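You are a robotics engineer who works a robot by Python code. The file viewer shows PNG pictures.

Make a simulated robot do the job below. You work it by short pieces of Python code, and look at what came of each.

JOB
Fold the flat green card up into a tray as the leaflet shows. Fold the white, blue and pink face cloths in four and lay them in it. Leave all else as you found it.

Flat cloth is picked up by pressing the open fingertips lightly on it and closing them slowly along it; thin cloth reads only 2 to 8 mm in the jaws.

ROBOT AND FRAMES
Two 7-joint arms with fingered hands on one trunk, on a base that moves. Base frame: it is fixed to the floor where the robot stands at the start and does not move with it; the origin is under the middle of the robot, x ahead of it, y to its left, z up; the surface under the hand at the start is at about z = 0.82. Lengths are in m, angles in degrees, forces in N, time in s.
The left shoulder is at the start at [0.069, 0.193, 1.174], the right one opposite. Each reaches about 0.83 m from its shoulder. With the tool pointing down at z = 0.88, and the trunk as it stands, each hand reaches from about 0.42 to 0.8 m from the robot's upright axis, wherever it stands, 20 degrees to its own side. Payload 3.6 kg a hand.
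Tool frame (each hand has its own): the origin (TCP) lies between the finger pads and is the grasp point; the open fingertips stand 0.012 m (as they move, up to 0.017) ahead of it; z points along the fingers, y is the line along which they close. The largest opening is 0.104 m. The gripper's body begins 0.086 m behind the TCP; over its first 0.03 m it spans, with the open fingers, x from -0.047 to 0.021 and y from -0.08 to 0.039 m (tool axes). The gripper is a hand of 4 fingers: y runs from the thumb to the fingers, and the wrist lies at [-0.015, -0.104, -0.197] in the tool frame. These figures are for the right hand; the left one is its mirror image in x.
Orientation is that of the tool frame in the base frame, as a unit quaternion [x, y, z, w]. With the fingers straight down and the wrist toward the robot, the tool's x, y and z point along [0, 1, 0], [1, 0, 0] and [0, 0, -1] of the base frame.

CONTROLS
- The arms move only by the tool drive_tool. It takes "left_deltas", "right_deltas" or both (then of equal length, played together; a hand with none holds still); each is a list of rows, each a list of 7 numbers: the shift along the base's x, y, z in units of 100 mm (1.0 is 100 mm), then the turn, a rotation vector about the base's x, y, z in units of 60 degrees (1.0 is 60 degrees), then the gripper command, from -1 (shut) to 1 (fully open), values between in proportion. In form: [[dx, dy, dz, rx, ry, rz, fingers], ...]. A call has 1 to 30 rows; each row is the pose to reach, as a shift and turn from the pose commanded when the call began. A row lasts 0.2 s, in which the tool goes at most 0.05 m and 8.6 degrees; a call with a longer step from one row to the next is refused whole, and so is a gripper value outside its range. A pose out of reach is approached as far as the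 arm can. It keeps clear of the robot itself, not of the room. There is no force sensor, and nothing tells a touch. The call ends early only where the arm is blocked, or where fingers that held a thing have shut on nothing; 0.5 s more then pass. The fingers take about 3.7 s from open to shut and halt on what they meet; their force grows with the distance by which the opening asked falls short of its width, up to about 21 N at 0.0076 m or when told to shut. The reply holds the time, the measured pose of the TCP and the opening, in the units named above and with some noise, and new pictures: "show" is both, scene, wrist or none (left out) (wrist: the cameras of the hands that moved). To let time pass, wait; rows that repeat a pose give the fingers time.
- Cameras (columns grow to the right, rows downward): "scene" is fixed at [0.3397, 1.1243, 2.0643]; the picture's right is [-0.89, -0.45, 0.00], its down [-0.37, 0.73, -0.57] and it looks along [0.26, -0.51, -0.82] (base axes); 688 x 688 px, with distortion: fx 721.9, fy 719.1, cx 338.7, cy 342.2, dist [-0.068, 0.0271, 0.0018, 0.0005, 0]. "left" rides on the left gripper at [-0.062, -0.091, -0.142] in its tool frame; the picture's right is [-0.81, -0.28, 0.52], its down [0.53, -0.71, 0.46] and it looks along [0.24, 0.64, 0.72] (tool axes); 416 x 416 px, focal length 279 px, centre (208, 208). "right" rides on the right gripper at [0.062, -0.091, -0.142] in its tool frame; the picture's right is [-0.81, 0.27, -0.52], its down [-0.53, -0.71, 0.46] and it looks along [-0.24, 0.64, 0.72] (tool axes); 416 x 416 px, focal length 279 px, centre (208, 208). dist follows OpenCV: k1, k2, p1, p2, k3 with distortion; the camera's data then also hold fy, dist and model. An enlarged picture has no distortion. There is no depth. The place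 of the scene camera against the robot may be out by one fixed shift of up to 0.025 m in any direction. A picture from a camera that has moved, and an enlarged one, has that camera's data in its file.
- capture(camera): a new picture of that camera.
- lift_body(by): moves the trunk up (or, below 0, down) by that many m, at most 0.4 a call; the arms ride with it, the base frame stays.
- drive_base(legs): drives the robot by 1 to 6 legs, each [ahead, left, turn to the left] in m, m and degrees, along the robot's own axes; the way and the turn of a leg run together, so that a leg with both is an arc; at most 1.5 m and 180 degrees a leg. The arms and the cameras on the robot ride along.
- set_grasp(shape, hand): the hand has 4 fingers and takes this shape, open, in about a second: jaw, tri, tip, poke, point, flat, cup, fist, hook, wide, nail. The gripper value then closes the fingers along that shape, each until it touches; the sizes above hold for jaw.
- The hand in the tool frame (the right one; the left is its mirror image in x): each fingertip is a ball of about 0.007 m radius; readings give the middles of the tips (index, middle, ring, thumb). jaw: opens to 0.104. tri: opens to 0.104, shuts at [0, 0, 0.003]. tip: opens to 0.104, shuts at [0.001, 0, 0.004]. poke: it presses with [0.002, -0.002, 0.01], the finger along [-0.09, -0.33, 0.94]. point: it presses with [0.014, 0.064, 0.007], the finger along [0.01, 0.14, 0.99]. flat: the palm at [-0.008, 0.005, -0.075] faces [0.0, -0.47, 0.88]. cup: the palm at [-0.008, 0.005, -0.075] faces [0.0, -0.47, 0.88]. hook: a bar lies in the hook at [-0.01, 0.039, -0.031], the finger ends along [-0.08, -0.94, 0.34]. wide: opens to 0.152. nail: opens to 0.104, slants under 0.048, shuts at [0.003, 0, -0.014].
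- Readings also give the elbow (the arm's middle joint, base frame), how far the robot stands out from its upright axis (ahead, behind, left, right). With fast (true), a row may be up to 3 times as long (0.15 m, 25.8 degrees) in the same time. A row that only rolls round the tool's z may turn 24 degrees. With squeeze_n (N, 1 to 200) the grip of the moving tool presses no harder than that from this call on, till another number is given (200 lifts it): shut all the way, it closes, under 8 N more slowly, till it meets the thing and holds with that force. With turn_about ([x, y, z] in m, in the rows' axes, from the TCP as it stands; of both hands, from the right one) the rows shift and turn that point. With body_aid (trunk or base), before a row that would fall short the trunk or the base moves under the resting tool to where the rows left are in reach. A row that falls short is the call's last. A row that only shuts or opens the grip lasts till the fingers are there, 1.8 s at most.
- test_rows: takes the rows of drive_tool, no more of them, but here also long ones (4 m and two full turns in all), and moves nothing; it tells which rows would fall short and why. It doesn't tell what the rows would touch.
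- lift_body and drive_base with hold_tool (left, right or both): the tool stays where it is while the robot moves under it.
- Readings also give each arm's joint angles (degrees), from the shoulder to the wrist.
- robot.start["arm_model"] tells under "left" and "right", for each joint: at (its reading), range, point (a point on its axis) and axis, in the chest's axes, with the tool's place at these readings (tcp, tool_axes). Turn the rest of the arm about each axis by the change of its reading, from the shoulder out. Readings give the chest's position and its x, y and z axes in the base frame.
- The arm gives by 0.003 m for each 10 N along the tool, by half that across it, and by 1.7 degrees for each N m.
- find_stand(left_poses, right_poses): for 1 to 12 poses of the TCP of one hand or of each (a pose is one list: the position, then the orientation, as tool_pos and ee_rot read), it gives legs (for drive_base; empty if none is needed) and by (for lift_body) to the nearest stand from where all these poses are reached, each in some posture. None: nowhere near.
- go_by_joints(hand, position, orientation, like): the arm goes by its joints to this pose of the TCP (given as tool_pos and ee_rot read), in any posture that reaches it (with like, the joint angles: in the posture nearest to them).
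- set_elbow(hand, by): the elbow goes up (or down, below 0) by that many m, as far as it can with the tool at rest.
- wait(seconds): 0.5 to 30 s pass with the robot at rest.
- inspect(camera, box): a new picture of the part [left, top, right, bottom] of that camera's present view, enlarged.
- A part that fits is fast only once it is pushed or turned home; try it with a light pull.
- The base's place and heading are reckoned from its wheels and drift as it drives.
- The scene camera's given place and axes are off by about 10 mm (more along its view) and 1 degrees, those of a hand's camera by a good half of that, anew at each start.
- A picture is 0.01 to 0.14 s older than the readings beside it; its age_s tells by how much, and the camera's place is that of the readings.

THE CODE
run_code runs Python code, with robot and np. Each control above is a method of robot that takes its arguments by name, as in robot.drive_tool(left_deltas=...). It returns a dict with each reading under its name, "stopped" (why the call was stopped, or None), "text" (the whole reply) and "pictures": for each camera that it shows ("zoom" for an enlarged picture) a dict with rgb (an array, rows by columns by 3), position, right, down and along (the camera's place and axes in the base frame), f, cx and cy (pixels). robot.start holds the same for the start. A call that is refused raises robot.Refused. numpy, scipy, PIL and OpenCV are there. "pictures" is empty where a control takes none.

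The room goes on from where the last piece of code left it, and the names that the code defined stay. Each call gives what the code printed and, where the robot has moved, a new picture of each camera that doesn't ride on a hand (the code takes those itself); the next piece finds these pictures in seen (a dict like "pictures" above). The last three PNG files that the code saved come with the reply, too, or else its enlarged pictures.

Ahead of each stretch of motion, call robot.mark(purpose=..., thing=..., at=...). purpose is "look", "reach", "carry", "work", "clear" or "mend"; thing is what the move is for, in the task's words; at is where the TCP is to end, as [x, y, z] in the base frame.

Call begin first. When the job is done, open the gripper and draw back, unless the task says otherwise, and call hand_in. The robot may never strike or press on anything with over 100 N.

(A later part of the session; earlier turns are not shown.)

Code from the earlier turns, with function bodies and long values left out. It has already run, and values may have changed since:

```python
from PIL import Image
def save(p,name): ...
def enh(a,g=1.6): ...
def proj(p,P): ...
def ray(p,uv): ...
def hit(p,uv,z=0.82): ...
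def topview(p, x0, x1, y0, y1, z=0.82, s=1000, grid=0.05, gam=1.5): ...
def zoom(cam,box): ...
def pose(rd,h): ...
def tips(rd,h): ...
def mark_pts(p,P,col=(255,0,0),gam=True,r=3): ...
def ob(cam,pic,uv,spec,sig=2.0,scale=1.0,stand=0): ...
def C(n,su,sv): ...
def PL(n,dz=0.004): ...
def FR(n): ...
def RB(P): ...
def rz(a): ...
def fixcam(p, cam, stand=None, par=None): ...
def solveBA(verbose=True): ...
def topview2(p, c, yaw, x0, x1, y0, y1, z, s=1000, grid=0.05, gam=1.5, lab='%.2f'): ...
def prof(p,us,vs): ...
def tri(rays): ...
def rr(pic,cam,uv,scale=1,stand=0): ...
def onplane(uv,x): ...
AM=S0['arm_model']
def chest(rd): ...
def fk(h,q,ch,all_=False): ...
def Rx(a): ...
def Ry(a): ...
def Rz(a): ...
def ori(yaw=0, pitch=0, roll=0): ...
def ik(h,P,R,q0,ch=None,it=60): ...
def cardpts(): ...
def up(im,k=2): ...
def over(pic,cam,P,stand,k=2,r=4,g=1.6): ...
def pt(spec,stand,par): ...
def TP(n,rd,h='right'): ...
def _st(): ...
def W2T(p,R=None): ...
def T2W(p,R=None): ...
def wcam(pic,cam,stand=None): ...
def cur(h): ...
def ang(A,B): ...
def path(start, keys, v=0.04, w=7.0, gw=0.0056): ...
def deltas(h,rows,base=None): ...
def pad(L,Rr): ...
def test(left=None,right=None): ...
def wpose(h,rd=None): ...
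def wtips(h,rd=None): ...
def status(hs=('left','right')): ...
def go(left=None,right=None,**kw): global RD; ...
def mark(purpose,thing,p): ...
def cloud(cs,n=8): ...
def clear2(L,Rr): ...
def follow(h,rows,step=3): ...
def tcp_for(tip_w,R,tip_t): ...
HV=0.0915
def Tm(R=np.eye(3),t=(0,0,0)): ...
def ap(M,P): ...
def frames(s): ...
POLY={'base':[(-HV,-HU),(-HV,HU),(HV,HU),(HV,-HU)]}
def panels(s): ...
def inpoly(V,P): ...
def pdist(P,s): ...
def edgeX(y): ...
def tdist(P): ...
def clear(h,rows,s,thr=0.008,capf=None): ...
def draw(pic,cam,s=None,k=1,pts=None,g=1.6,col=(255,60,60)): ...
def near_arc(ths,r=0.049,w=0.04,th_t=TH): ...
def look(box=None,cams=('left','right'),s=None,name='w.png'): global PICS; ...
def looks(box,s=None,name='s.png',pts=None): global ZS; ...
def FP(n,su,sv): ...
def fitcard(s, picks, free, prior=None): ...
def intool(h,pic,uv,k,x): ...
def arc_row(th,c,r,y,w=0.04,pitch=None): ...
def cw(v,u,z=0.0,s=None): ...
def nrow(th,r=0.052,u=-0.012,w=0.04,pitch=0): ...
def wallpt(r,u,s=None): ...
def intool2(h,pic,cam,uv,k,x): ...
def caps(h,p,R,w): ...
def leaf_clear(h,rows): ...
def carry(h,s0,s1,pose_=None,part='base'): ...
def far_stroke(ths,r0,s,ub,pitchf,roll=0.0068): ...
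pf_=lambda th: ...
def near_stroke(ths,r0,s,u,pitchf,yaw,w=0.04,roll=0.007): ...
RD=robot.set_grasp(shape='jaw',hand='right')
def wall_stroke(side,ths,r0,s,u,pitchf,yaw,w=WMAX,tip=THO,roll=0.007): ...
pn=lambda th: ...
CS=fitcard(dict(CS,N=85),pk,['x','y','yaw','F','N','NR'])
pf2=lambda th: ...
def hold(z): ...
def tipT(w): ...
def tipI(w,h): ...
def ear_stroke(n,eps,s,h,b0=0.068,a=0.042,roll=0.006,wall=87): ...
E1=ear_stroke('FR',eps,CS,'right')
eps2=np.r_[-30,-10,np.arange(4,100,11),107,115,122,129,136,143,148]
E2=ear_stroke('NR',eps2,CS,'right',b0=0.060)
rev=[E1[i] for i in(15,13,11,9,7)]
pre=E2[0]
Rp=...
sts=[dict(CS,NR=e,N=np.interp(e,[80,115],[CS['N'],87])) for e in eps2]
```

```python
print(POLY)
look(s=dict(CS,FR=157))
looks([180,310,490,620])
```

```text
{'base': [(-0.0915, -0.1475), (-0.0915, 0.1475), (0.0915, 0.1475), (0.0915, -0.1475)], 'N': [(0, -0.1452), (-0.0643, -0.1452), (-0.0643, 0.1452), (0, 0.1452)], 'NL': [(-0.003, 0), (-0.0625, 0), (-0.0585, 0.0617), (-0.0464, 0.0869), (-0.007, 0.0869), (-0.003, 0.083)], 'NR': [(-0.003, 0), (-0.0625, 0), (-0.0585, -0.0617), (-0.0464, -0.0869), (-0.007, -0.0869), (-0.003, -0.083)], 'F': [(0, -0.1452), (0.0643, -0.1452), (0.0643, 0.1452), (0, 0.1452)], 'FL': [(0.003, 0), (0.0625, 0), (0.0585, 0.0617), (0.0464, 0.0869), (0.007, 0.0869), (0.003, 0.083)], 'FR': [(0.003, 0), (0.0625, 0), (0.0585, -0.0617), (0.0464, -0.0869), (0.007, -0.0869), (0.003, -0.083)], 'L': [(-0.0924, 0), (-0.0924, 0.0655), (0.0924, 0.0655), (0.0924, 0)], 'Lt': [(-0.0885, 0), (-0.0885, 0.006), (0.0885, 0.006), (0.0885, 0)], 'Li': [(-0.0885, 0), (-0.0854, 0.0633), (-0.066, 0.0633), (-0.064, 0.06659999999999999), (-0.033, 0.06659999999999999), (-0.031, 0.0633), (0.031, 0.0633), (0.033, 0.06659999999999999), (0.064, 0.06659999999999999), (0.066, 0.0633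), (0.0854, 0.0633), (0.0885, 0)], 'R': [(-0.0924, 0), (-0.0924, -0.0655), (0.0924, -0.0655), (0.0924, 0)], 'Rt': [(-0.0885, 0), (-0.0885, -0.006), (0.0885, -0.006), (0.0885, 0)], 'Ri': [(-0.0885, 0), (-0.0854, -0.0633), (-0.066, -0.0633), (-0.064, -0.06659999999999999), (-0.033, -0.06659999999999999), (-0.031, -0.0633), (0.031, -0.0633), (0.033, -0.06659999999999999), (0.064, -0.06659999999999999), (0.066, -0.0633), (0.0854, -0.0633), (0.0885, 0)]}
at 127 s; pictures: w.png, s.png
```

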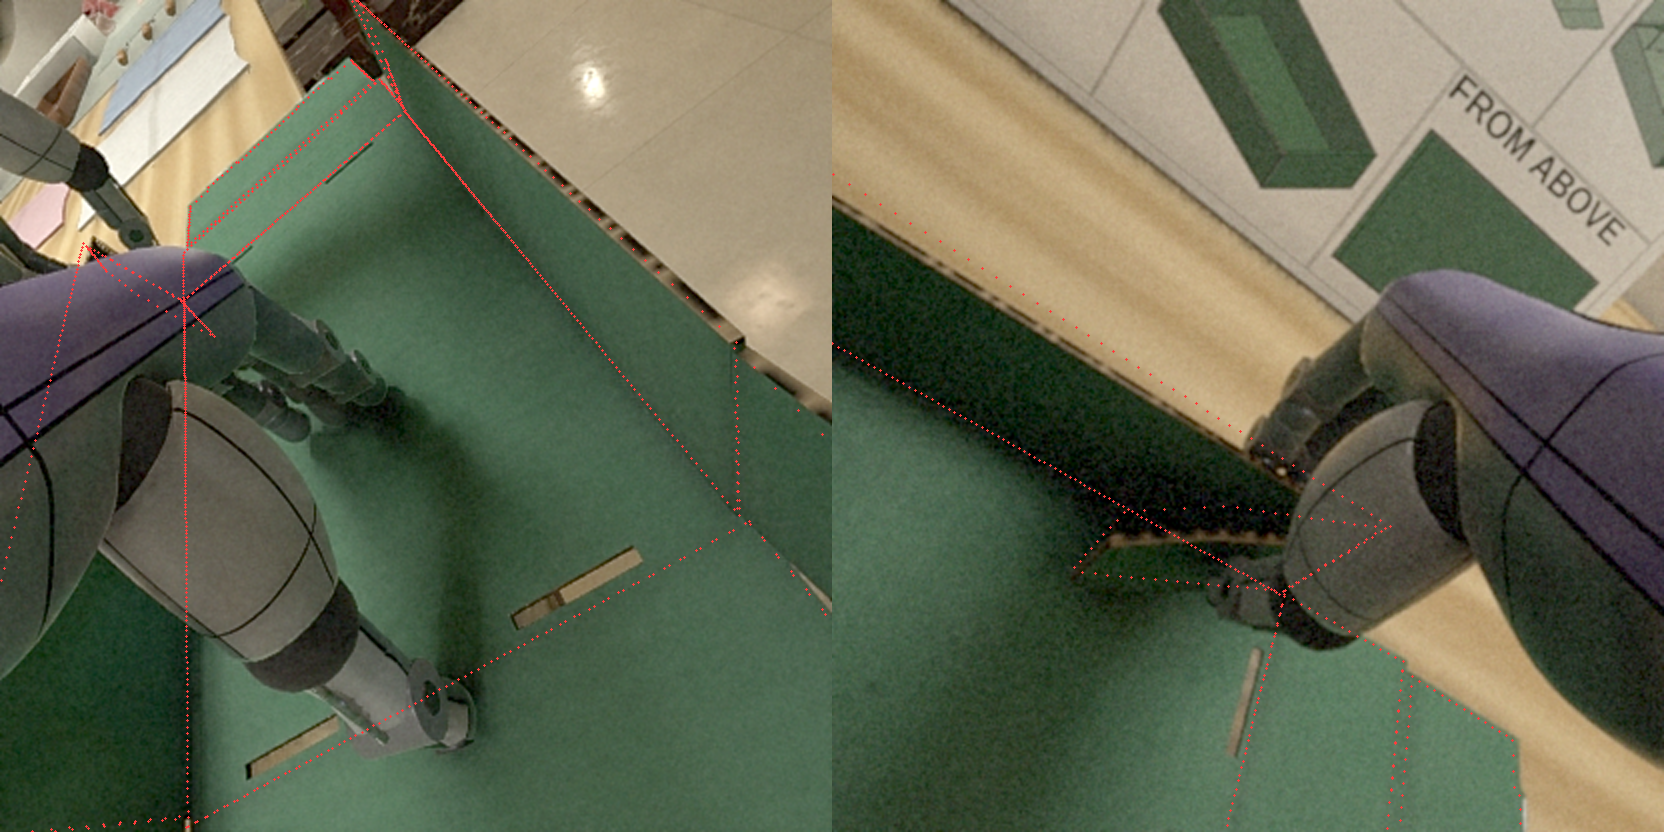

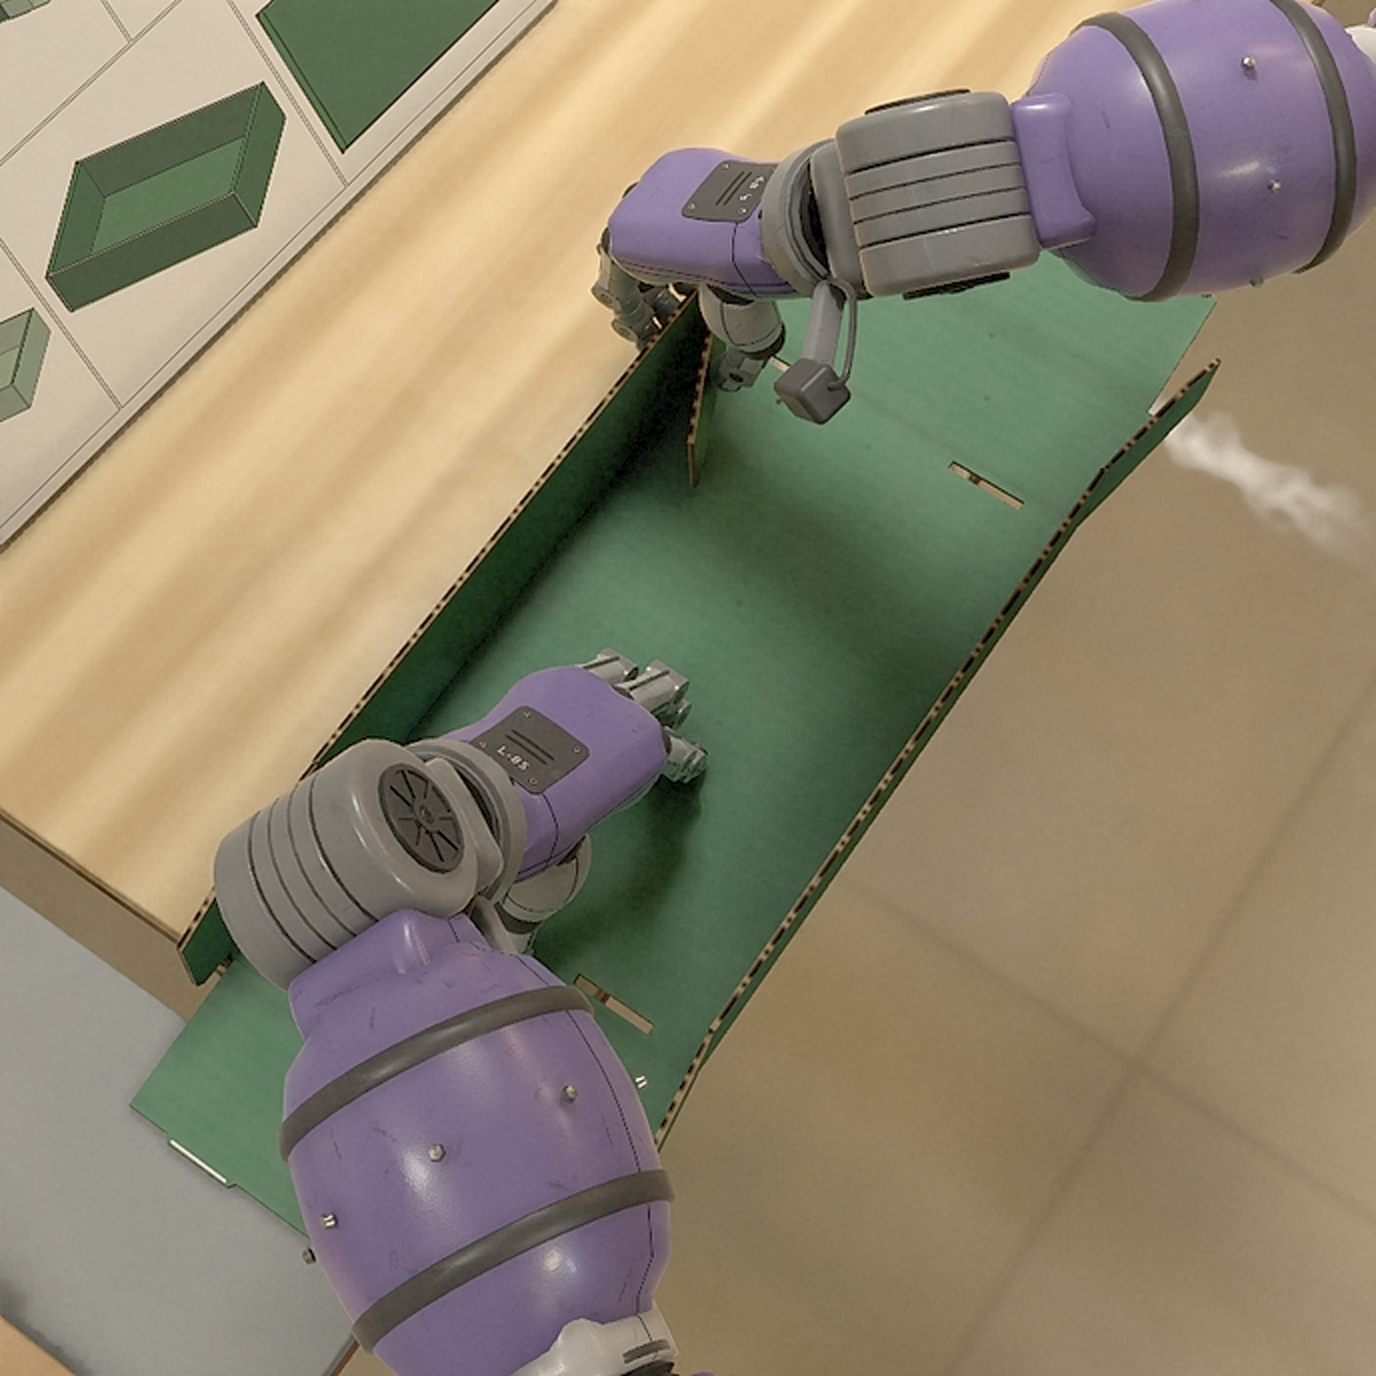

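```python
print(RD['text'])
print(AM['right']['range'])
print([ (r_[0].round(3).tolist(),round(r_[2],3)) for r_ in E1])
print([ (r_[0].round(3).tolist(),round(r_[2],3)) for r_ in Rp])
print(eps2)
print([ (r_[0].round(3).tolist(),round(r_[2],3)) for r_ in E2])
for h in('left','right'):
    p,Rt,pts,axs=fk(h,np.array(RD[h+'_joint angles']),chest(RD),True)
    print(h,[T2W(x,np.eye(3))[0].round(3).tolist() for x in pts])
```

```text
time: 120.8
left_tool_pos: [0.6248, 0.7256, 0.8325]
left_ee_rot: [0.996, -0.087, 0.004, 0.011]
left_width: 0.0927
left_shape: jaw
left_fingertips: [[-0.006, 0.0565, 0.0034], [0.0111, 0.0592, 0.0034], [0.0285, 0.0598, 0.0004], [0.001, -0.0561, 0.0011]]
left_joint angles: [78.1, 29.2, -48.9, 75.5, 86.1, -79.0, -64.1]
left_elbow: [0.414, 0.987, 1.008]
right_tool_pos: [0.6859, 0.5109, 0.8682]
right_ee_rot: [0.755, 0.655, 0.001, 0.001]
right_width: 0.0254
right_shape: jaw
right_fingertips: [[0.0061, 0.0167, 0.0034], [-0.0107, 0.0187, 0.0032], [-0.0276, 0.0228, -0.0001], [0.0001, -0.0099, -0.0004]]
right_joint angles: [85.7, 31.7, -63.1, 90.5, 33.5, -75.3, 54.2]
right_elbow: [0.357, 0.329, 1.037]
right joints allow a turn about the tool's z of: [100.0, -100.0]
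trunk travel left (down, up): [-0.407, 0.129]
robot x, y, heading: [0.0832, 0.6925, -6.1]
stands out: [0.68, 0.26, 0.4, 0.41]
chest position: [0.1317, 0.6894, 1.1832]
chest axes: [[0.8811, -0.0943, -0.4635], [0.1064, 0.9943, 0.0], [0.4609, -0.0493, 0.8861]]
[[-66.0, 170.0], [-23.0, 147.0], [-147.0, 147.0], [2.0, 144.0], [-164.0, 164.0], [-115.0, 115.0], [-172.0, 172.0]]
[([0.075, -0.223, 0.039], 0.057), ([0.052, -0.23, 0.043], 0.057), ([0.039, -0.229, 0.046], 0.057), ([0.027, -0.225, 0.048], 0.057), ([0.016, -0.219, 0.05], 0.057), ([0.007, -0.212, 0.052], 0.057), ([-0.001, -0.203, 0.054], 0.057), ([-0.007, -0.193, 0.055], 0.057), ([-0.01, -0.182, 0.056], 0.057), ([-0.014, -0.17, 0.055], 0.057), ([-0.017, -0.159, 0.052], 0.054), ([-0.018, -0.151, 0.05], 0.051), ([-0.018, -0.144, 0.049], 0.048), ([-0.017, -0.138, 0.048], 0.045), ([-0.015, -0.132, 0.048], 0.041), ([-0.012, -0.127, 0.048], 0.037), ([-0.01, -0.123, 0.048], 0.033), ([-0.008, -0.119, 0.048], 0.028)]
[([-0.01, -0.123, 0.048], 0.033), ([-0.013, -0.128, 0.048], 0.038), ([-0.016, -0.135, 0.048], 0.043), ([-0.018, -0.144, 0.049], 0.048), ([-0.017, -0.158, 0.052], 0.054), ([-0.012, -0.176, 0.055], 0.057), ([-0.007, -0.193, 0.055], 0.057), ([-0.028, -0.219, 0.08], 0.057), ([-0.057, -0.221, 0.088], 0.056), ([-0.095, -0.216, 0.091], 0.054), ([-0.137, -0.21, 0.093], 0.051), ([-0.179, -0.205, 0.094], 0.05), ([-0.223, -0.205, 0.092], 0.049), ([-0.255, -0.205, 0.081], 0.049), ([-0.257, -0.205, 0.061], 0.049), ([-0.258, -0.205, 0.042], 0.049)]
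[-30 -10   4  15  26  37  48  59  70  81  92 107 115 122 129 136 143 148]
[([-0.258, -0.205, 0.042], 0.049), ([-0.24, -0.215, 0.044], 0.049), ([-0.225, -0.218, 0.046], 0.049), ([-0.214, -0.217, 0.047], 0.049), ([-0.204, -0.214, 0.049], 0.049), ([-0.194, -0.209, 0.05], 0.049), ([-0.185, -0.203, 0.051], 0.049), ([-0.179, -0.195, 0.052], 0.049), ([-0.173, -0.186, 0.052], 0.049), ([-0.17, -0.177, 0.052], 0.049), ([-0.167, -0.167, 0.052], 0.048), ([-0.164, -0.154, 0.05], 0.044), ([-0.164, -0.148, 0.049], 0.041), ([-0.165, -0.143, 0.049], 0.038), ([-0.166, -0.138, 0.049], 0.035), ([-0.168, -0.133, 0.049], 0.032), ([-0.17, -0.129, 0.049], 0.028), ([-0.171, -0.127, 0.048], 0.025)]
left [[-0.559, 0.125, 0.352], [-0.559, 0.193, 0.352], [-0.495, 0.239, 0.3], [-0.327, 0.325, 0.187], [-0.236, 0.296, 0.181], [-0.07, 0.195, 0.206], [-0.072, 0.161, 0.162]]
right [[-0.56, -0.124, 0.352], [-0.56, -0.192, 0.352], [-0.493, -0.241, 0.31], [-0.317, -0.335, 0.216], [-0.237, -0.28, 0.216], [-0.113, -0.131, 0.243], [-0.08, -0.132, 0.199]]
at 127 s; pictures: none, as the robot has not moved
```

```python
ch=chest(RD); q0=np.array(RD['right_joint angles'])
tipW=E2[0][0]+E2[0][1]@tipI(0.049,'right'); print(tipW)
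for yaw in(0,15,30,45):
    out=[]
    for pit in(-15,0,15,30):
        R=ori(yaw,pit); p=tcp_for(tipW+[0,0,0.0],R,tipI(0.04,'right'))
        q,e,m=ik('right',*W2T(p,R),q0,ch); out.append((pit,round(e,3),int(q[3]),int(q[5]),int(m)))
    print(yaw,out)
```

```text
[-0.22544876 -0.19972328  0.03790209]
0 [(-15, np.float64(0.0), 137, -80, 6), (0, np.float64(0.014), 144, -76, 0), (15, np.float64(0.041), 144, -71, 0), (30, np.float64(0.004), 144, -67, 0)]
15 [(-15, np.float64(0.0), 134, -73, 9), (0, np.float64(0.0), 142, -59, 1), (15, np.float64(0.006), 144, -47, 0), (30, np.float64(0.0), 140, -46, 3)]
30 [(-15, np.float64(0.0), 131, -68, 12), (0, np.float64(0.0), 137, -46, 6), (15, np.float64(0.0), 137, -25, 6), (30, np.float64(0.0), 133, -26, 10)]
45 [(-15, np.float64(0.0), 127, -66, 16), (0, np.float64(0.0), 130, -40, 13), (15, np.float64(0.0), 129, -12, 14), (30, np.float64(0.0), 123, 8, 20)]
at 127 s; pictures: none, as the robot has not moved
```

```python
def ear_stroke(n,eps,s,h,b0=0.068,a=0.042,roll=0.006,wall=87,yawf=lambda e:0,pitf=lambda e:0,wmax=None):
    sv=1 if n[0]=='F' else -1; su=1 if n[1]=='L' else -1; rows=[]; Rb=Rz(-s['yaw'])
    for e in eps:
        R=ori(s['yaw']+yawf(e),pitf(e))
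        b=b0-roll*np.radians(max(e,0)); t=dict(s,**{n:e}); t[n[0]]=np.interp(e,[80,115],[s[n[0]],wall])
        P=ap(frames(t)[n],[sv*a,su*b,-0.0088]); v=sv*(Rb@(P-[s['x'],s['y'],0]))[0]
        vb=HV+P[2]/np.tan(np.radians(t[n[0]]))+0.0085+np.interp(e,[80,110],[0.006,0])
        w=float(np.clip(vb-v-0.015,0.01,0.1)) if e>=77 else None
        rows.append([P,R,w])
    w0=[r_[2] for r_ in rows if r_[2] is not None][0]
    return [(tcp_for(P,R,tipT(w or w0) if sv>0 else tipI(w or w0,h)),R,w or w0) for P,R,w in rows]
eps2=np.array([-38,-18,-2,12,25,37,48,59,70,81,92,103,113,122,129,136,143,148])
E2=ear_stroke('NR',eps2,CS,'right',b0=0.058,yawf=lambda e:np.interp(e,[-38,70],[32,0]),pitf=lambda e:np.interp(e,[-38,60],[14,0]))
print([ (r_[0].round(3).tolist(),round(r_[2],3)) for r_ in E2])
p0,R0_,w0=E2[0]
Rp=path(cur('right'),[(*E1[15],0.02),(*E1[13],0.02),(*E1[11],0.02),(*E1[9],0.025),(*E1[7],0.025),(np.array([-0.035,-0.222,0.085]),ori(0,0),0.056),(np.array([-0.20,-0.222,0.096]),ori(25,11),w0),(p0+[-0.002,0,0.035],R0_,w0),(p0,R0_,w0,0.025)])
clear('right',Rp[7:],CS,0.012); follow('right',Rp+E2); clear2(None,Rp+E2)
for e,r_ in zip(eps2,E2):
    print(e,end=' '); clear('right',[r_],dict(CS,NR=max(e,-8)),0.004)
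test(right=Rp+E2)
```

```text
[([-0.254, -0.213, 0.034], 0.047), ([-0.24, -0.223, 0.037], 0.047), ([-0.227, -0.227, 0.04], 0.047), ([-0.214, -0.225, 0.043], 0.047), ([-0.202, -0.22, 0.046], 0.047), ([-0.193, -0.213, 0.048], 0.047), ([-0.185, -0.205, 0.05], 0.047), ([-0.179, -0.196, 0.051], 0.047), ([-0.174, -0.186, 0.052], 0.047), ([-0.171, -0.176, 0.052], 0.047), ([-0.168, -0.167, 0.051], 0.046), ([-0.166, -0.158, 0.05], 0.043), ([-0.165, -0.15, 0.049], 0.04), ([-0.166, -0.144, 0.049], 0.037), ([-0.167, -0.139, 0.049], 0.034), ([-0.169, -0.135, 0.049], 0.03), ([-0.171, -0.131, 0.048], 0.027), ([-0.172, -0.129, 0.048], 0.024)]
right near: {'NR': (0.0003, 7, 'ring1')}
   0 [ 86.  33. -64.  91.  35. -75.  55.] 0.0 40
   3 [ 88.  38. -67.  94.  37. -73.  55.] 0.0 42
   6 [ 90.  47. -66.  95.  44. -69.  49.] 0.0 46
   9 [ 83.  68. -64. 123.  48. -59.  46.] 0.0 21
   12 [ 66.  93. -67. 143.  27. -31.  54.] 0.0 1
   15 [ 58.  89. -70. 140.   8. -28.  64.] 0.0 4
   18 [ 62.  80. -62. 138.  27. -50.  60.] 0.0 6
   21 [ 68.  67. -59. 134.  33. -71.  63.] 0.0 10
   24 [ 75.  58. -64. 131.  32. -82.  70.] 0.0 13
   27 [ 80.  53. -70. 129.  31. -84.  73.] 0.0 15
   30 [ 84.  51. -75. 130.  31. -85.  77.] 0.0 14
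   32 [ 86.  50. -77. 130.  31. -86.  79.] 0.0 14
hand-hand clearance (0.126, 0, 'palm1', 'cam')
-38 right near: {'NR': (0.0003, 0, 'ring1')}
-18 right near: {'NR': (-0.0096, 0, 'mid1')}
-2 right near: {'NR': (-0.0081, 0, 'mid2')}
12 right near: {'NR': (-0.0086, 0, 'index1')}
25 right near: {'NR': (-0.0088, 0, 'index1')}
37 right near: {'NR': (-0.0085, 0, 'index1')}
48 right near: {'NR': (-0.0077, 0, 'index1')}
59 right near: {'NR': (-0.0065, 0, 'index1')}
70 right near: {'NR': (-0.0044, 0, 'index1')}
81 right near: {'NR': (-0.0026, 0, 'index1')}
92 right near: {'NR': (-0.0006, 0, 'index1')}
103 right near: {'N': (0.0001, 0, 'th2'), 'NR': (0.0003, 0, 'th2')}
113 right near: {'N': (-0.0029, 0, 'th2'), 'NR': (-0.0016, 0, 'th2')}
122 right near: {'N': (-0.003, 0, 'th2'), 'NR': (0.002, 0, 'index2')}
129 right near: {'N': (-0.003, 0, 'th2'), 'NR': (0.0023, 0, 'index2')}
136 right near: {'N': (-0.003, 0, 'th2'), 'NR': (0.0025, 0, 'index2')}
143 right near: {'N': (-0.003, 0, 'th2'), 'NR': (0.0028, 0, 'index2')}
148 right near: {'N': (-0.003, 0, 'th2'), 'NR': (0.0029, 0, 'index2')}
test 33 rows: every row is in reach
right fingertips at the last pose, as now bent (base frame): [[0.541, 0.522, 0.866], [0.538, 0.505, 0.866], [0.541, 0.489, 0.87], [0.505, 0.521, 0.867]]
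at 129 s; pictures: scene
```

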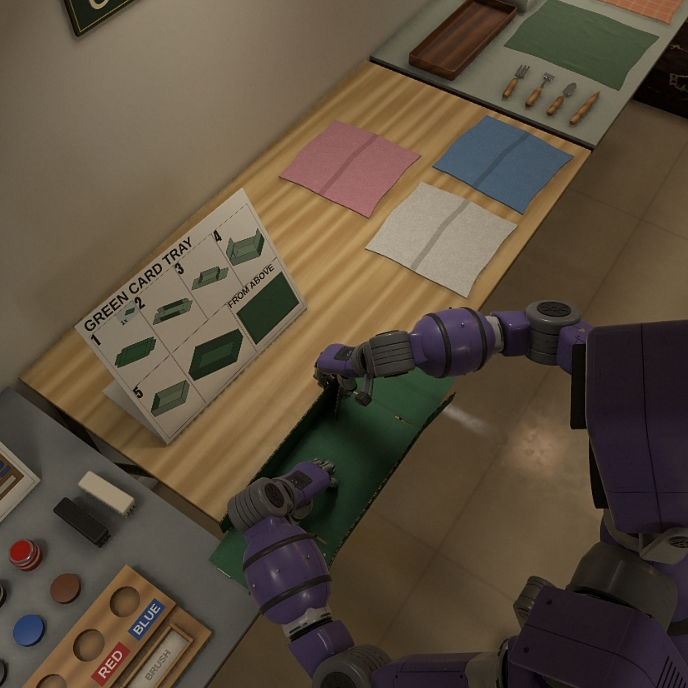

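```python
eps2=np.array([-44,-24,-6,10,24,37,48,59,70,81,92,103,113,122,129,136,143,148])
E2=ear_stroke('NR',eps2,CS,'right',b0=0.058,yawf=lambda e:np.interp(e,[-44,70],[34,0]),pitf=lambda e:np.interp(e,[-44,60],[14,0]))
p0,R0_,w0=E2[0]
Rp=path(cur('right'),[(*E1[15],0.02),(*E1[13],0.02),(*E1[11],0.02),(*E1[9],0.025),(*E1[7],0.025),(np.array([-0.035,-0.222,0.085]),ori(3,0),0.056),(np.array([-0.20,-0.222,0.096]),ori(29,10),w0),(p0+[-0.002,0,0.04],R0_,w0),(p0,R0_,w0,0.025)])
clear('right',Rp[7:],CS,0.012); test(right=Rp)
mark('reach','near right ear of the green card',p0)
ok=go(right=Rp); status(); look(); looks([180,310,490,620])
```

```text
right near: {'NR': (0.0031, 7, 'ring1')}
test 15 rows: every row is in reach
right fingertips at the last pose, as now bent (base frame): [[0.443, 0.461, 0.855], [0.45, 0.445, 0.855], [0.461, 0.433, 0.86], [0.415, 0.44, 0.847]]
left at [-0.0901  0.0867  0.0107] err mm [ 1.2 -1.4  9.7] deg 1.5 w 0.0921 q [78.2, 29.2, -48.8, 75.6, 86.1, -78.9, -63.9]
   tips [[-0.1, 0.0307, 0.0085], [-0.0832, 0.0253, 0.0082], [-0.0659, 0.025, 0.012], [-0.0876, 0.1422, 0.0079]]
right at [-0.2568 -0.2096  0.0333] err mm [ 0.3 -0.5  0.1] deg 0.1 w 0.0475 q [53.8, 89.1, -65.4, 139.5, 9.7, -26.1, 61.0]
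   tips [[-0.2333, -0.1884, 0.0367], [-0.2247, -0.2019, 0.0361], [-0.2173, -0.2171, 0.0405], [-0.2815, -0.2254, 0.0225]]
at 136 s; pictures: scene, w.png, s.png
```

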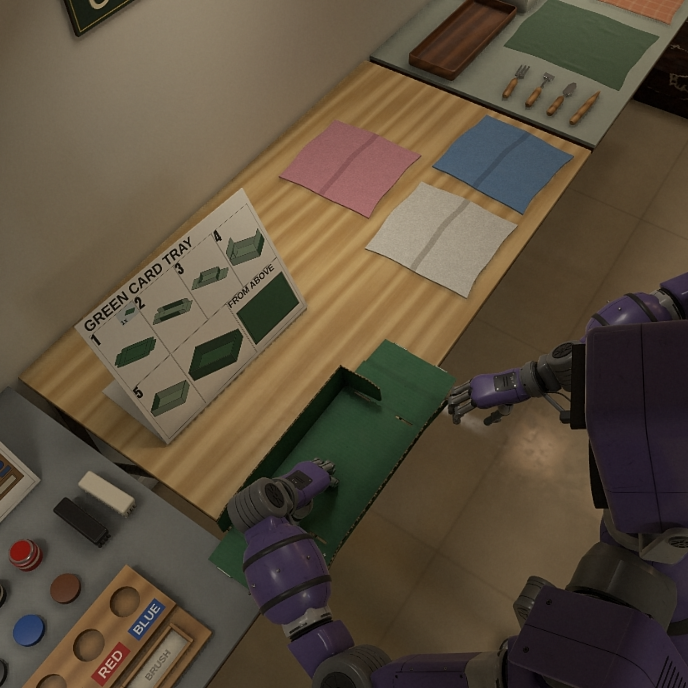

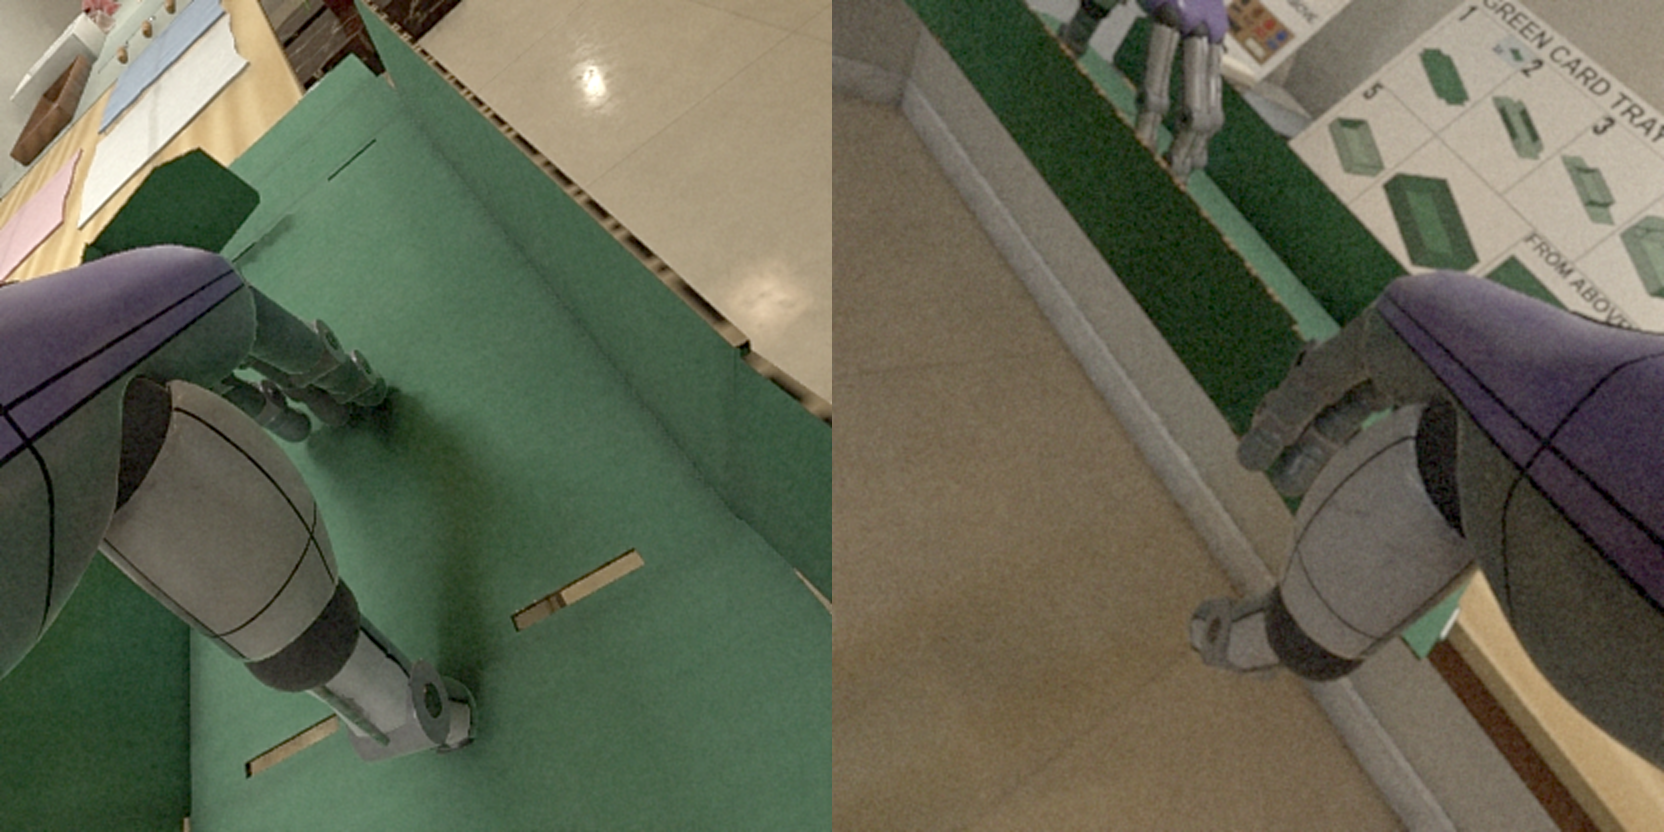

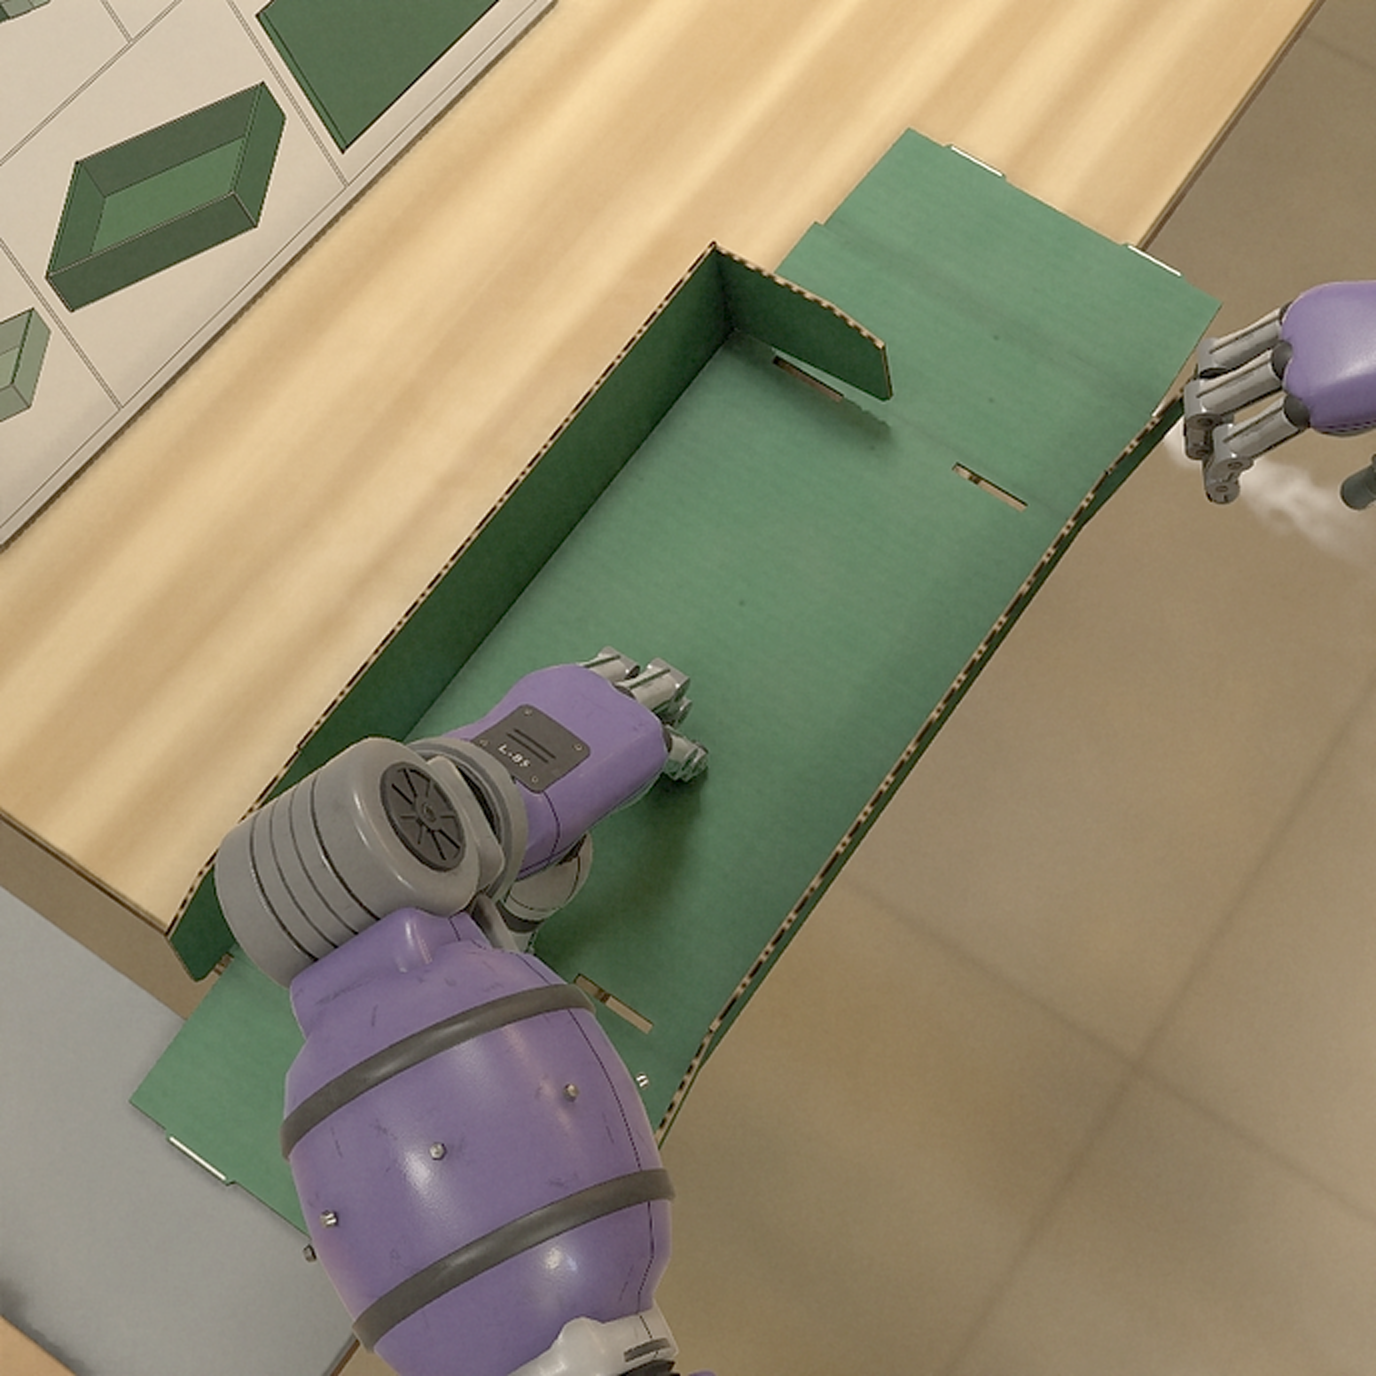

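```python
pk=[(ZS,'scene',2,[((713,243),'wall',-1,1),((884,346),'ear2',-1,1),((892,394),'ear3',-1,1),((908,127),'inner',-1,1),((1221,301),'inner',-1,-1),((815,222),'outer',-1,1),((129,1101),'inner',1,1),((165,936),'ear2',1,1),((1026,506),'s_io',-1,-1),((951,468),'s_ii',-1,-1)])]
t=fitcard(CS,pk,['x','y','yaw','F','FR','FL'])
Image.fromarray(draw(ZS,'scene',t,2)).save('s.png')
```

```text
{'x': (-0.0851, 0.0003), 'y': (-0.0146, 0.0003), 'yaw': (-2.3, 0.1), 'F': (81.7, 0.5), 'FR': (88.9, 0.4), 'FL': (-2.4, 0.6)}
res mm [1.5 0.8 0.5 0.5 0.4 0.7 0.6 0.2 2.4 0.3]
at 136 s; pictures: s.png
```

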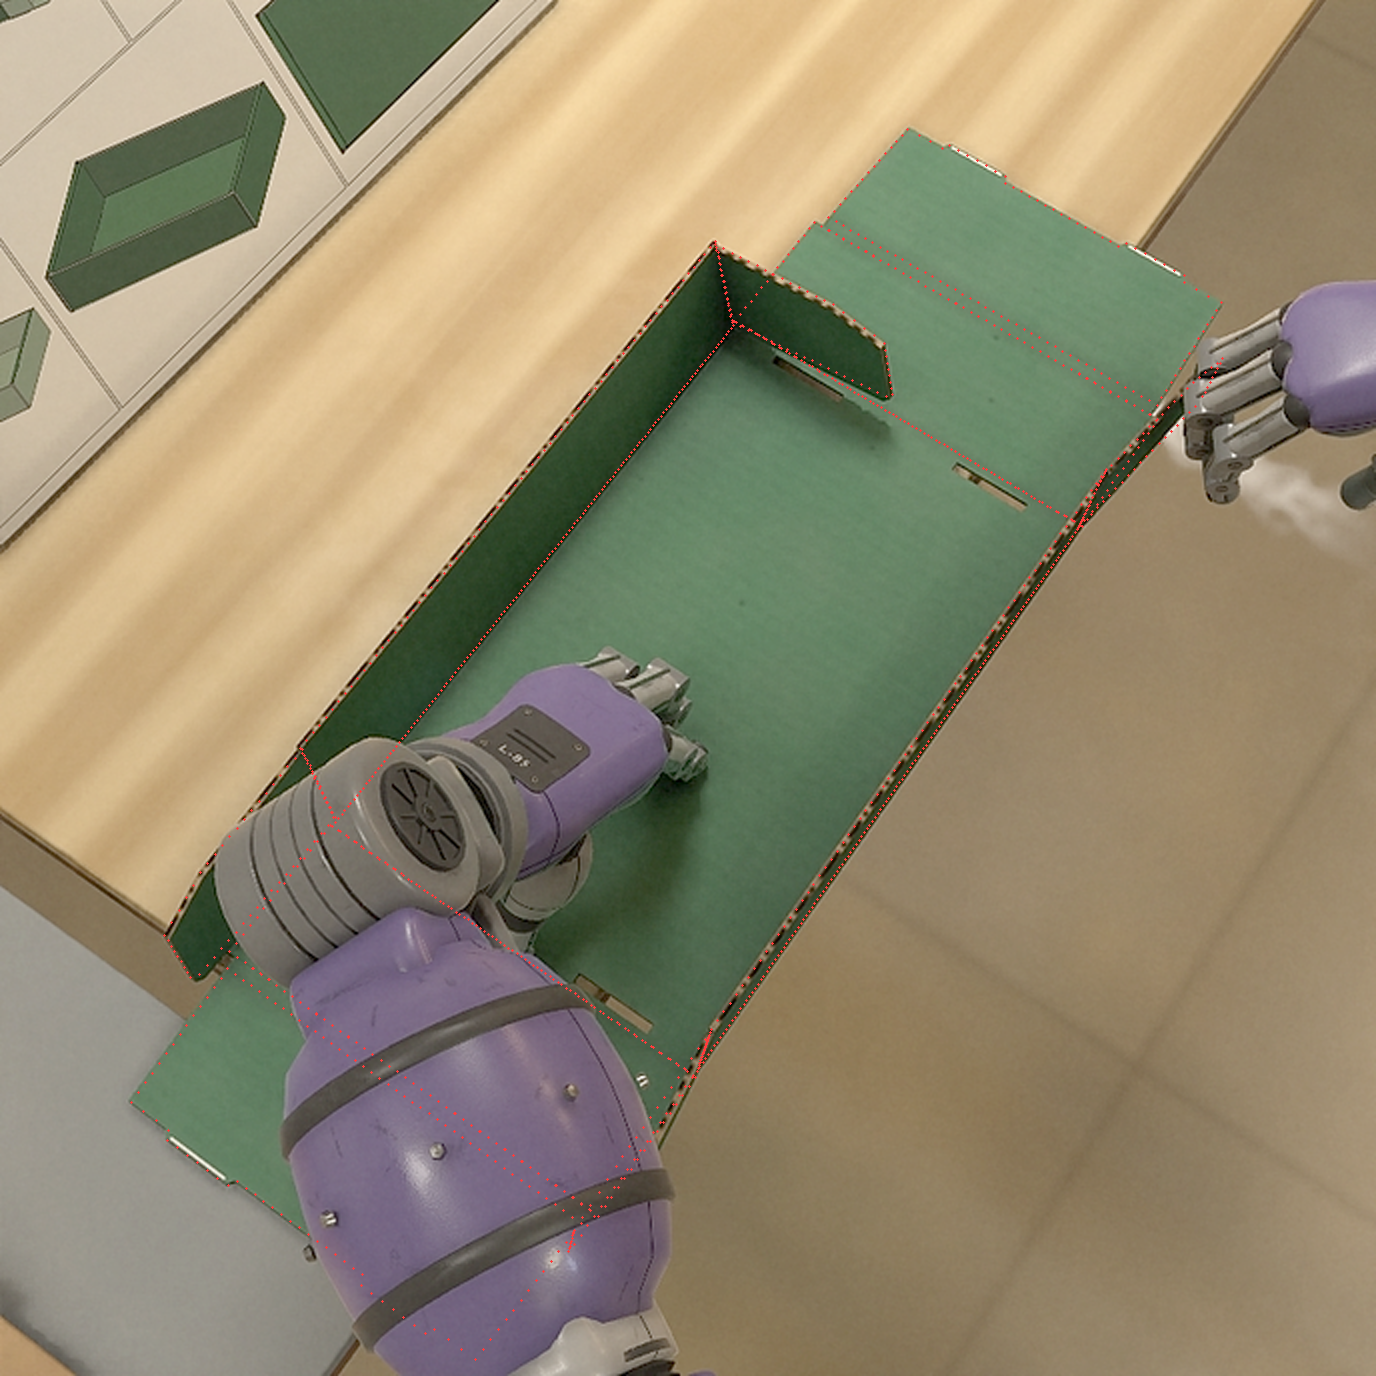

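```python
CS=t
E2=ear_stroke('NR',eps2,CS,'right',b0=0.058,yawf=lambda e:np.interp(e,[-44,70],[34,0]),pitf=lambda e:np.interp(e,[-44,60],[14,0]))
clear('right',E2[1:],[dict(CS,NR=max(e,-8)) for e in eps2[1:]],0.006)
mark('work','near right ear of the green card',E2[-1][0])
ok=go(right=E2[1:]); status(); look(s=dict(CS,NR=150,N=87)); looks([180,310,490,620])
```

```text
right near: {'NR': (-0.0089, 3, 'index1'), 'N': (-0.003, 14, 'th2')}
left at [-0.088   0.087   0.0109] err mm [ 3.3 -1.1  9.9] deg 1.9 w 0.0911 q [78.0, 29.4, -48.6, 75.6, 86.0, -78.4, -63.7]
   tips [[-0.0974, 0.0309, 0.0089], [-0.0792, 0.0289, 0.009], [-0.0632, 0.0256, 0.0126], [-0.0846, 0.1433, 0.0082]]
right at [-0.1715 -0.1358  0.0484] err mm [ 1.3 -5.3  0.1] deg 0.4 w 0.0234 q [76.0, 49.0, -66.0, 130.2, 28.1, -89.2, 72.7]
   tips [[-0.1556, -0.1319, 0.0446], [-0.1553, -0.1479, 0.0457], [-0.1567, -0.1641, 0.0489], [-0.1875, -0.143, 0.0473]]
at 141 s; pictures: scene, w.png, s.png
```

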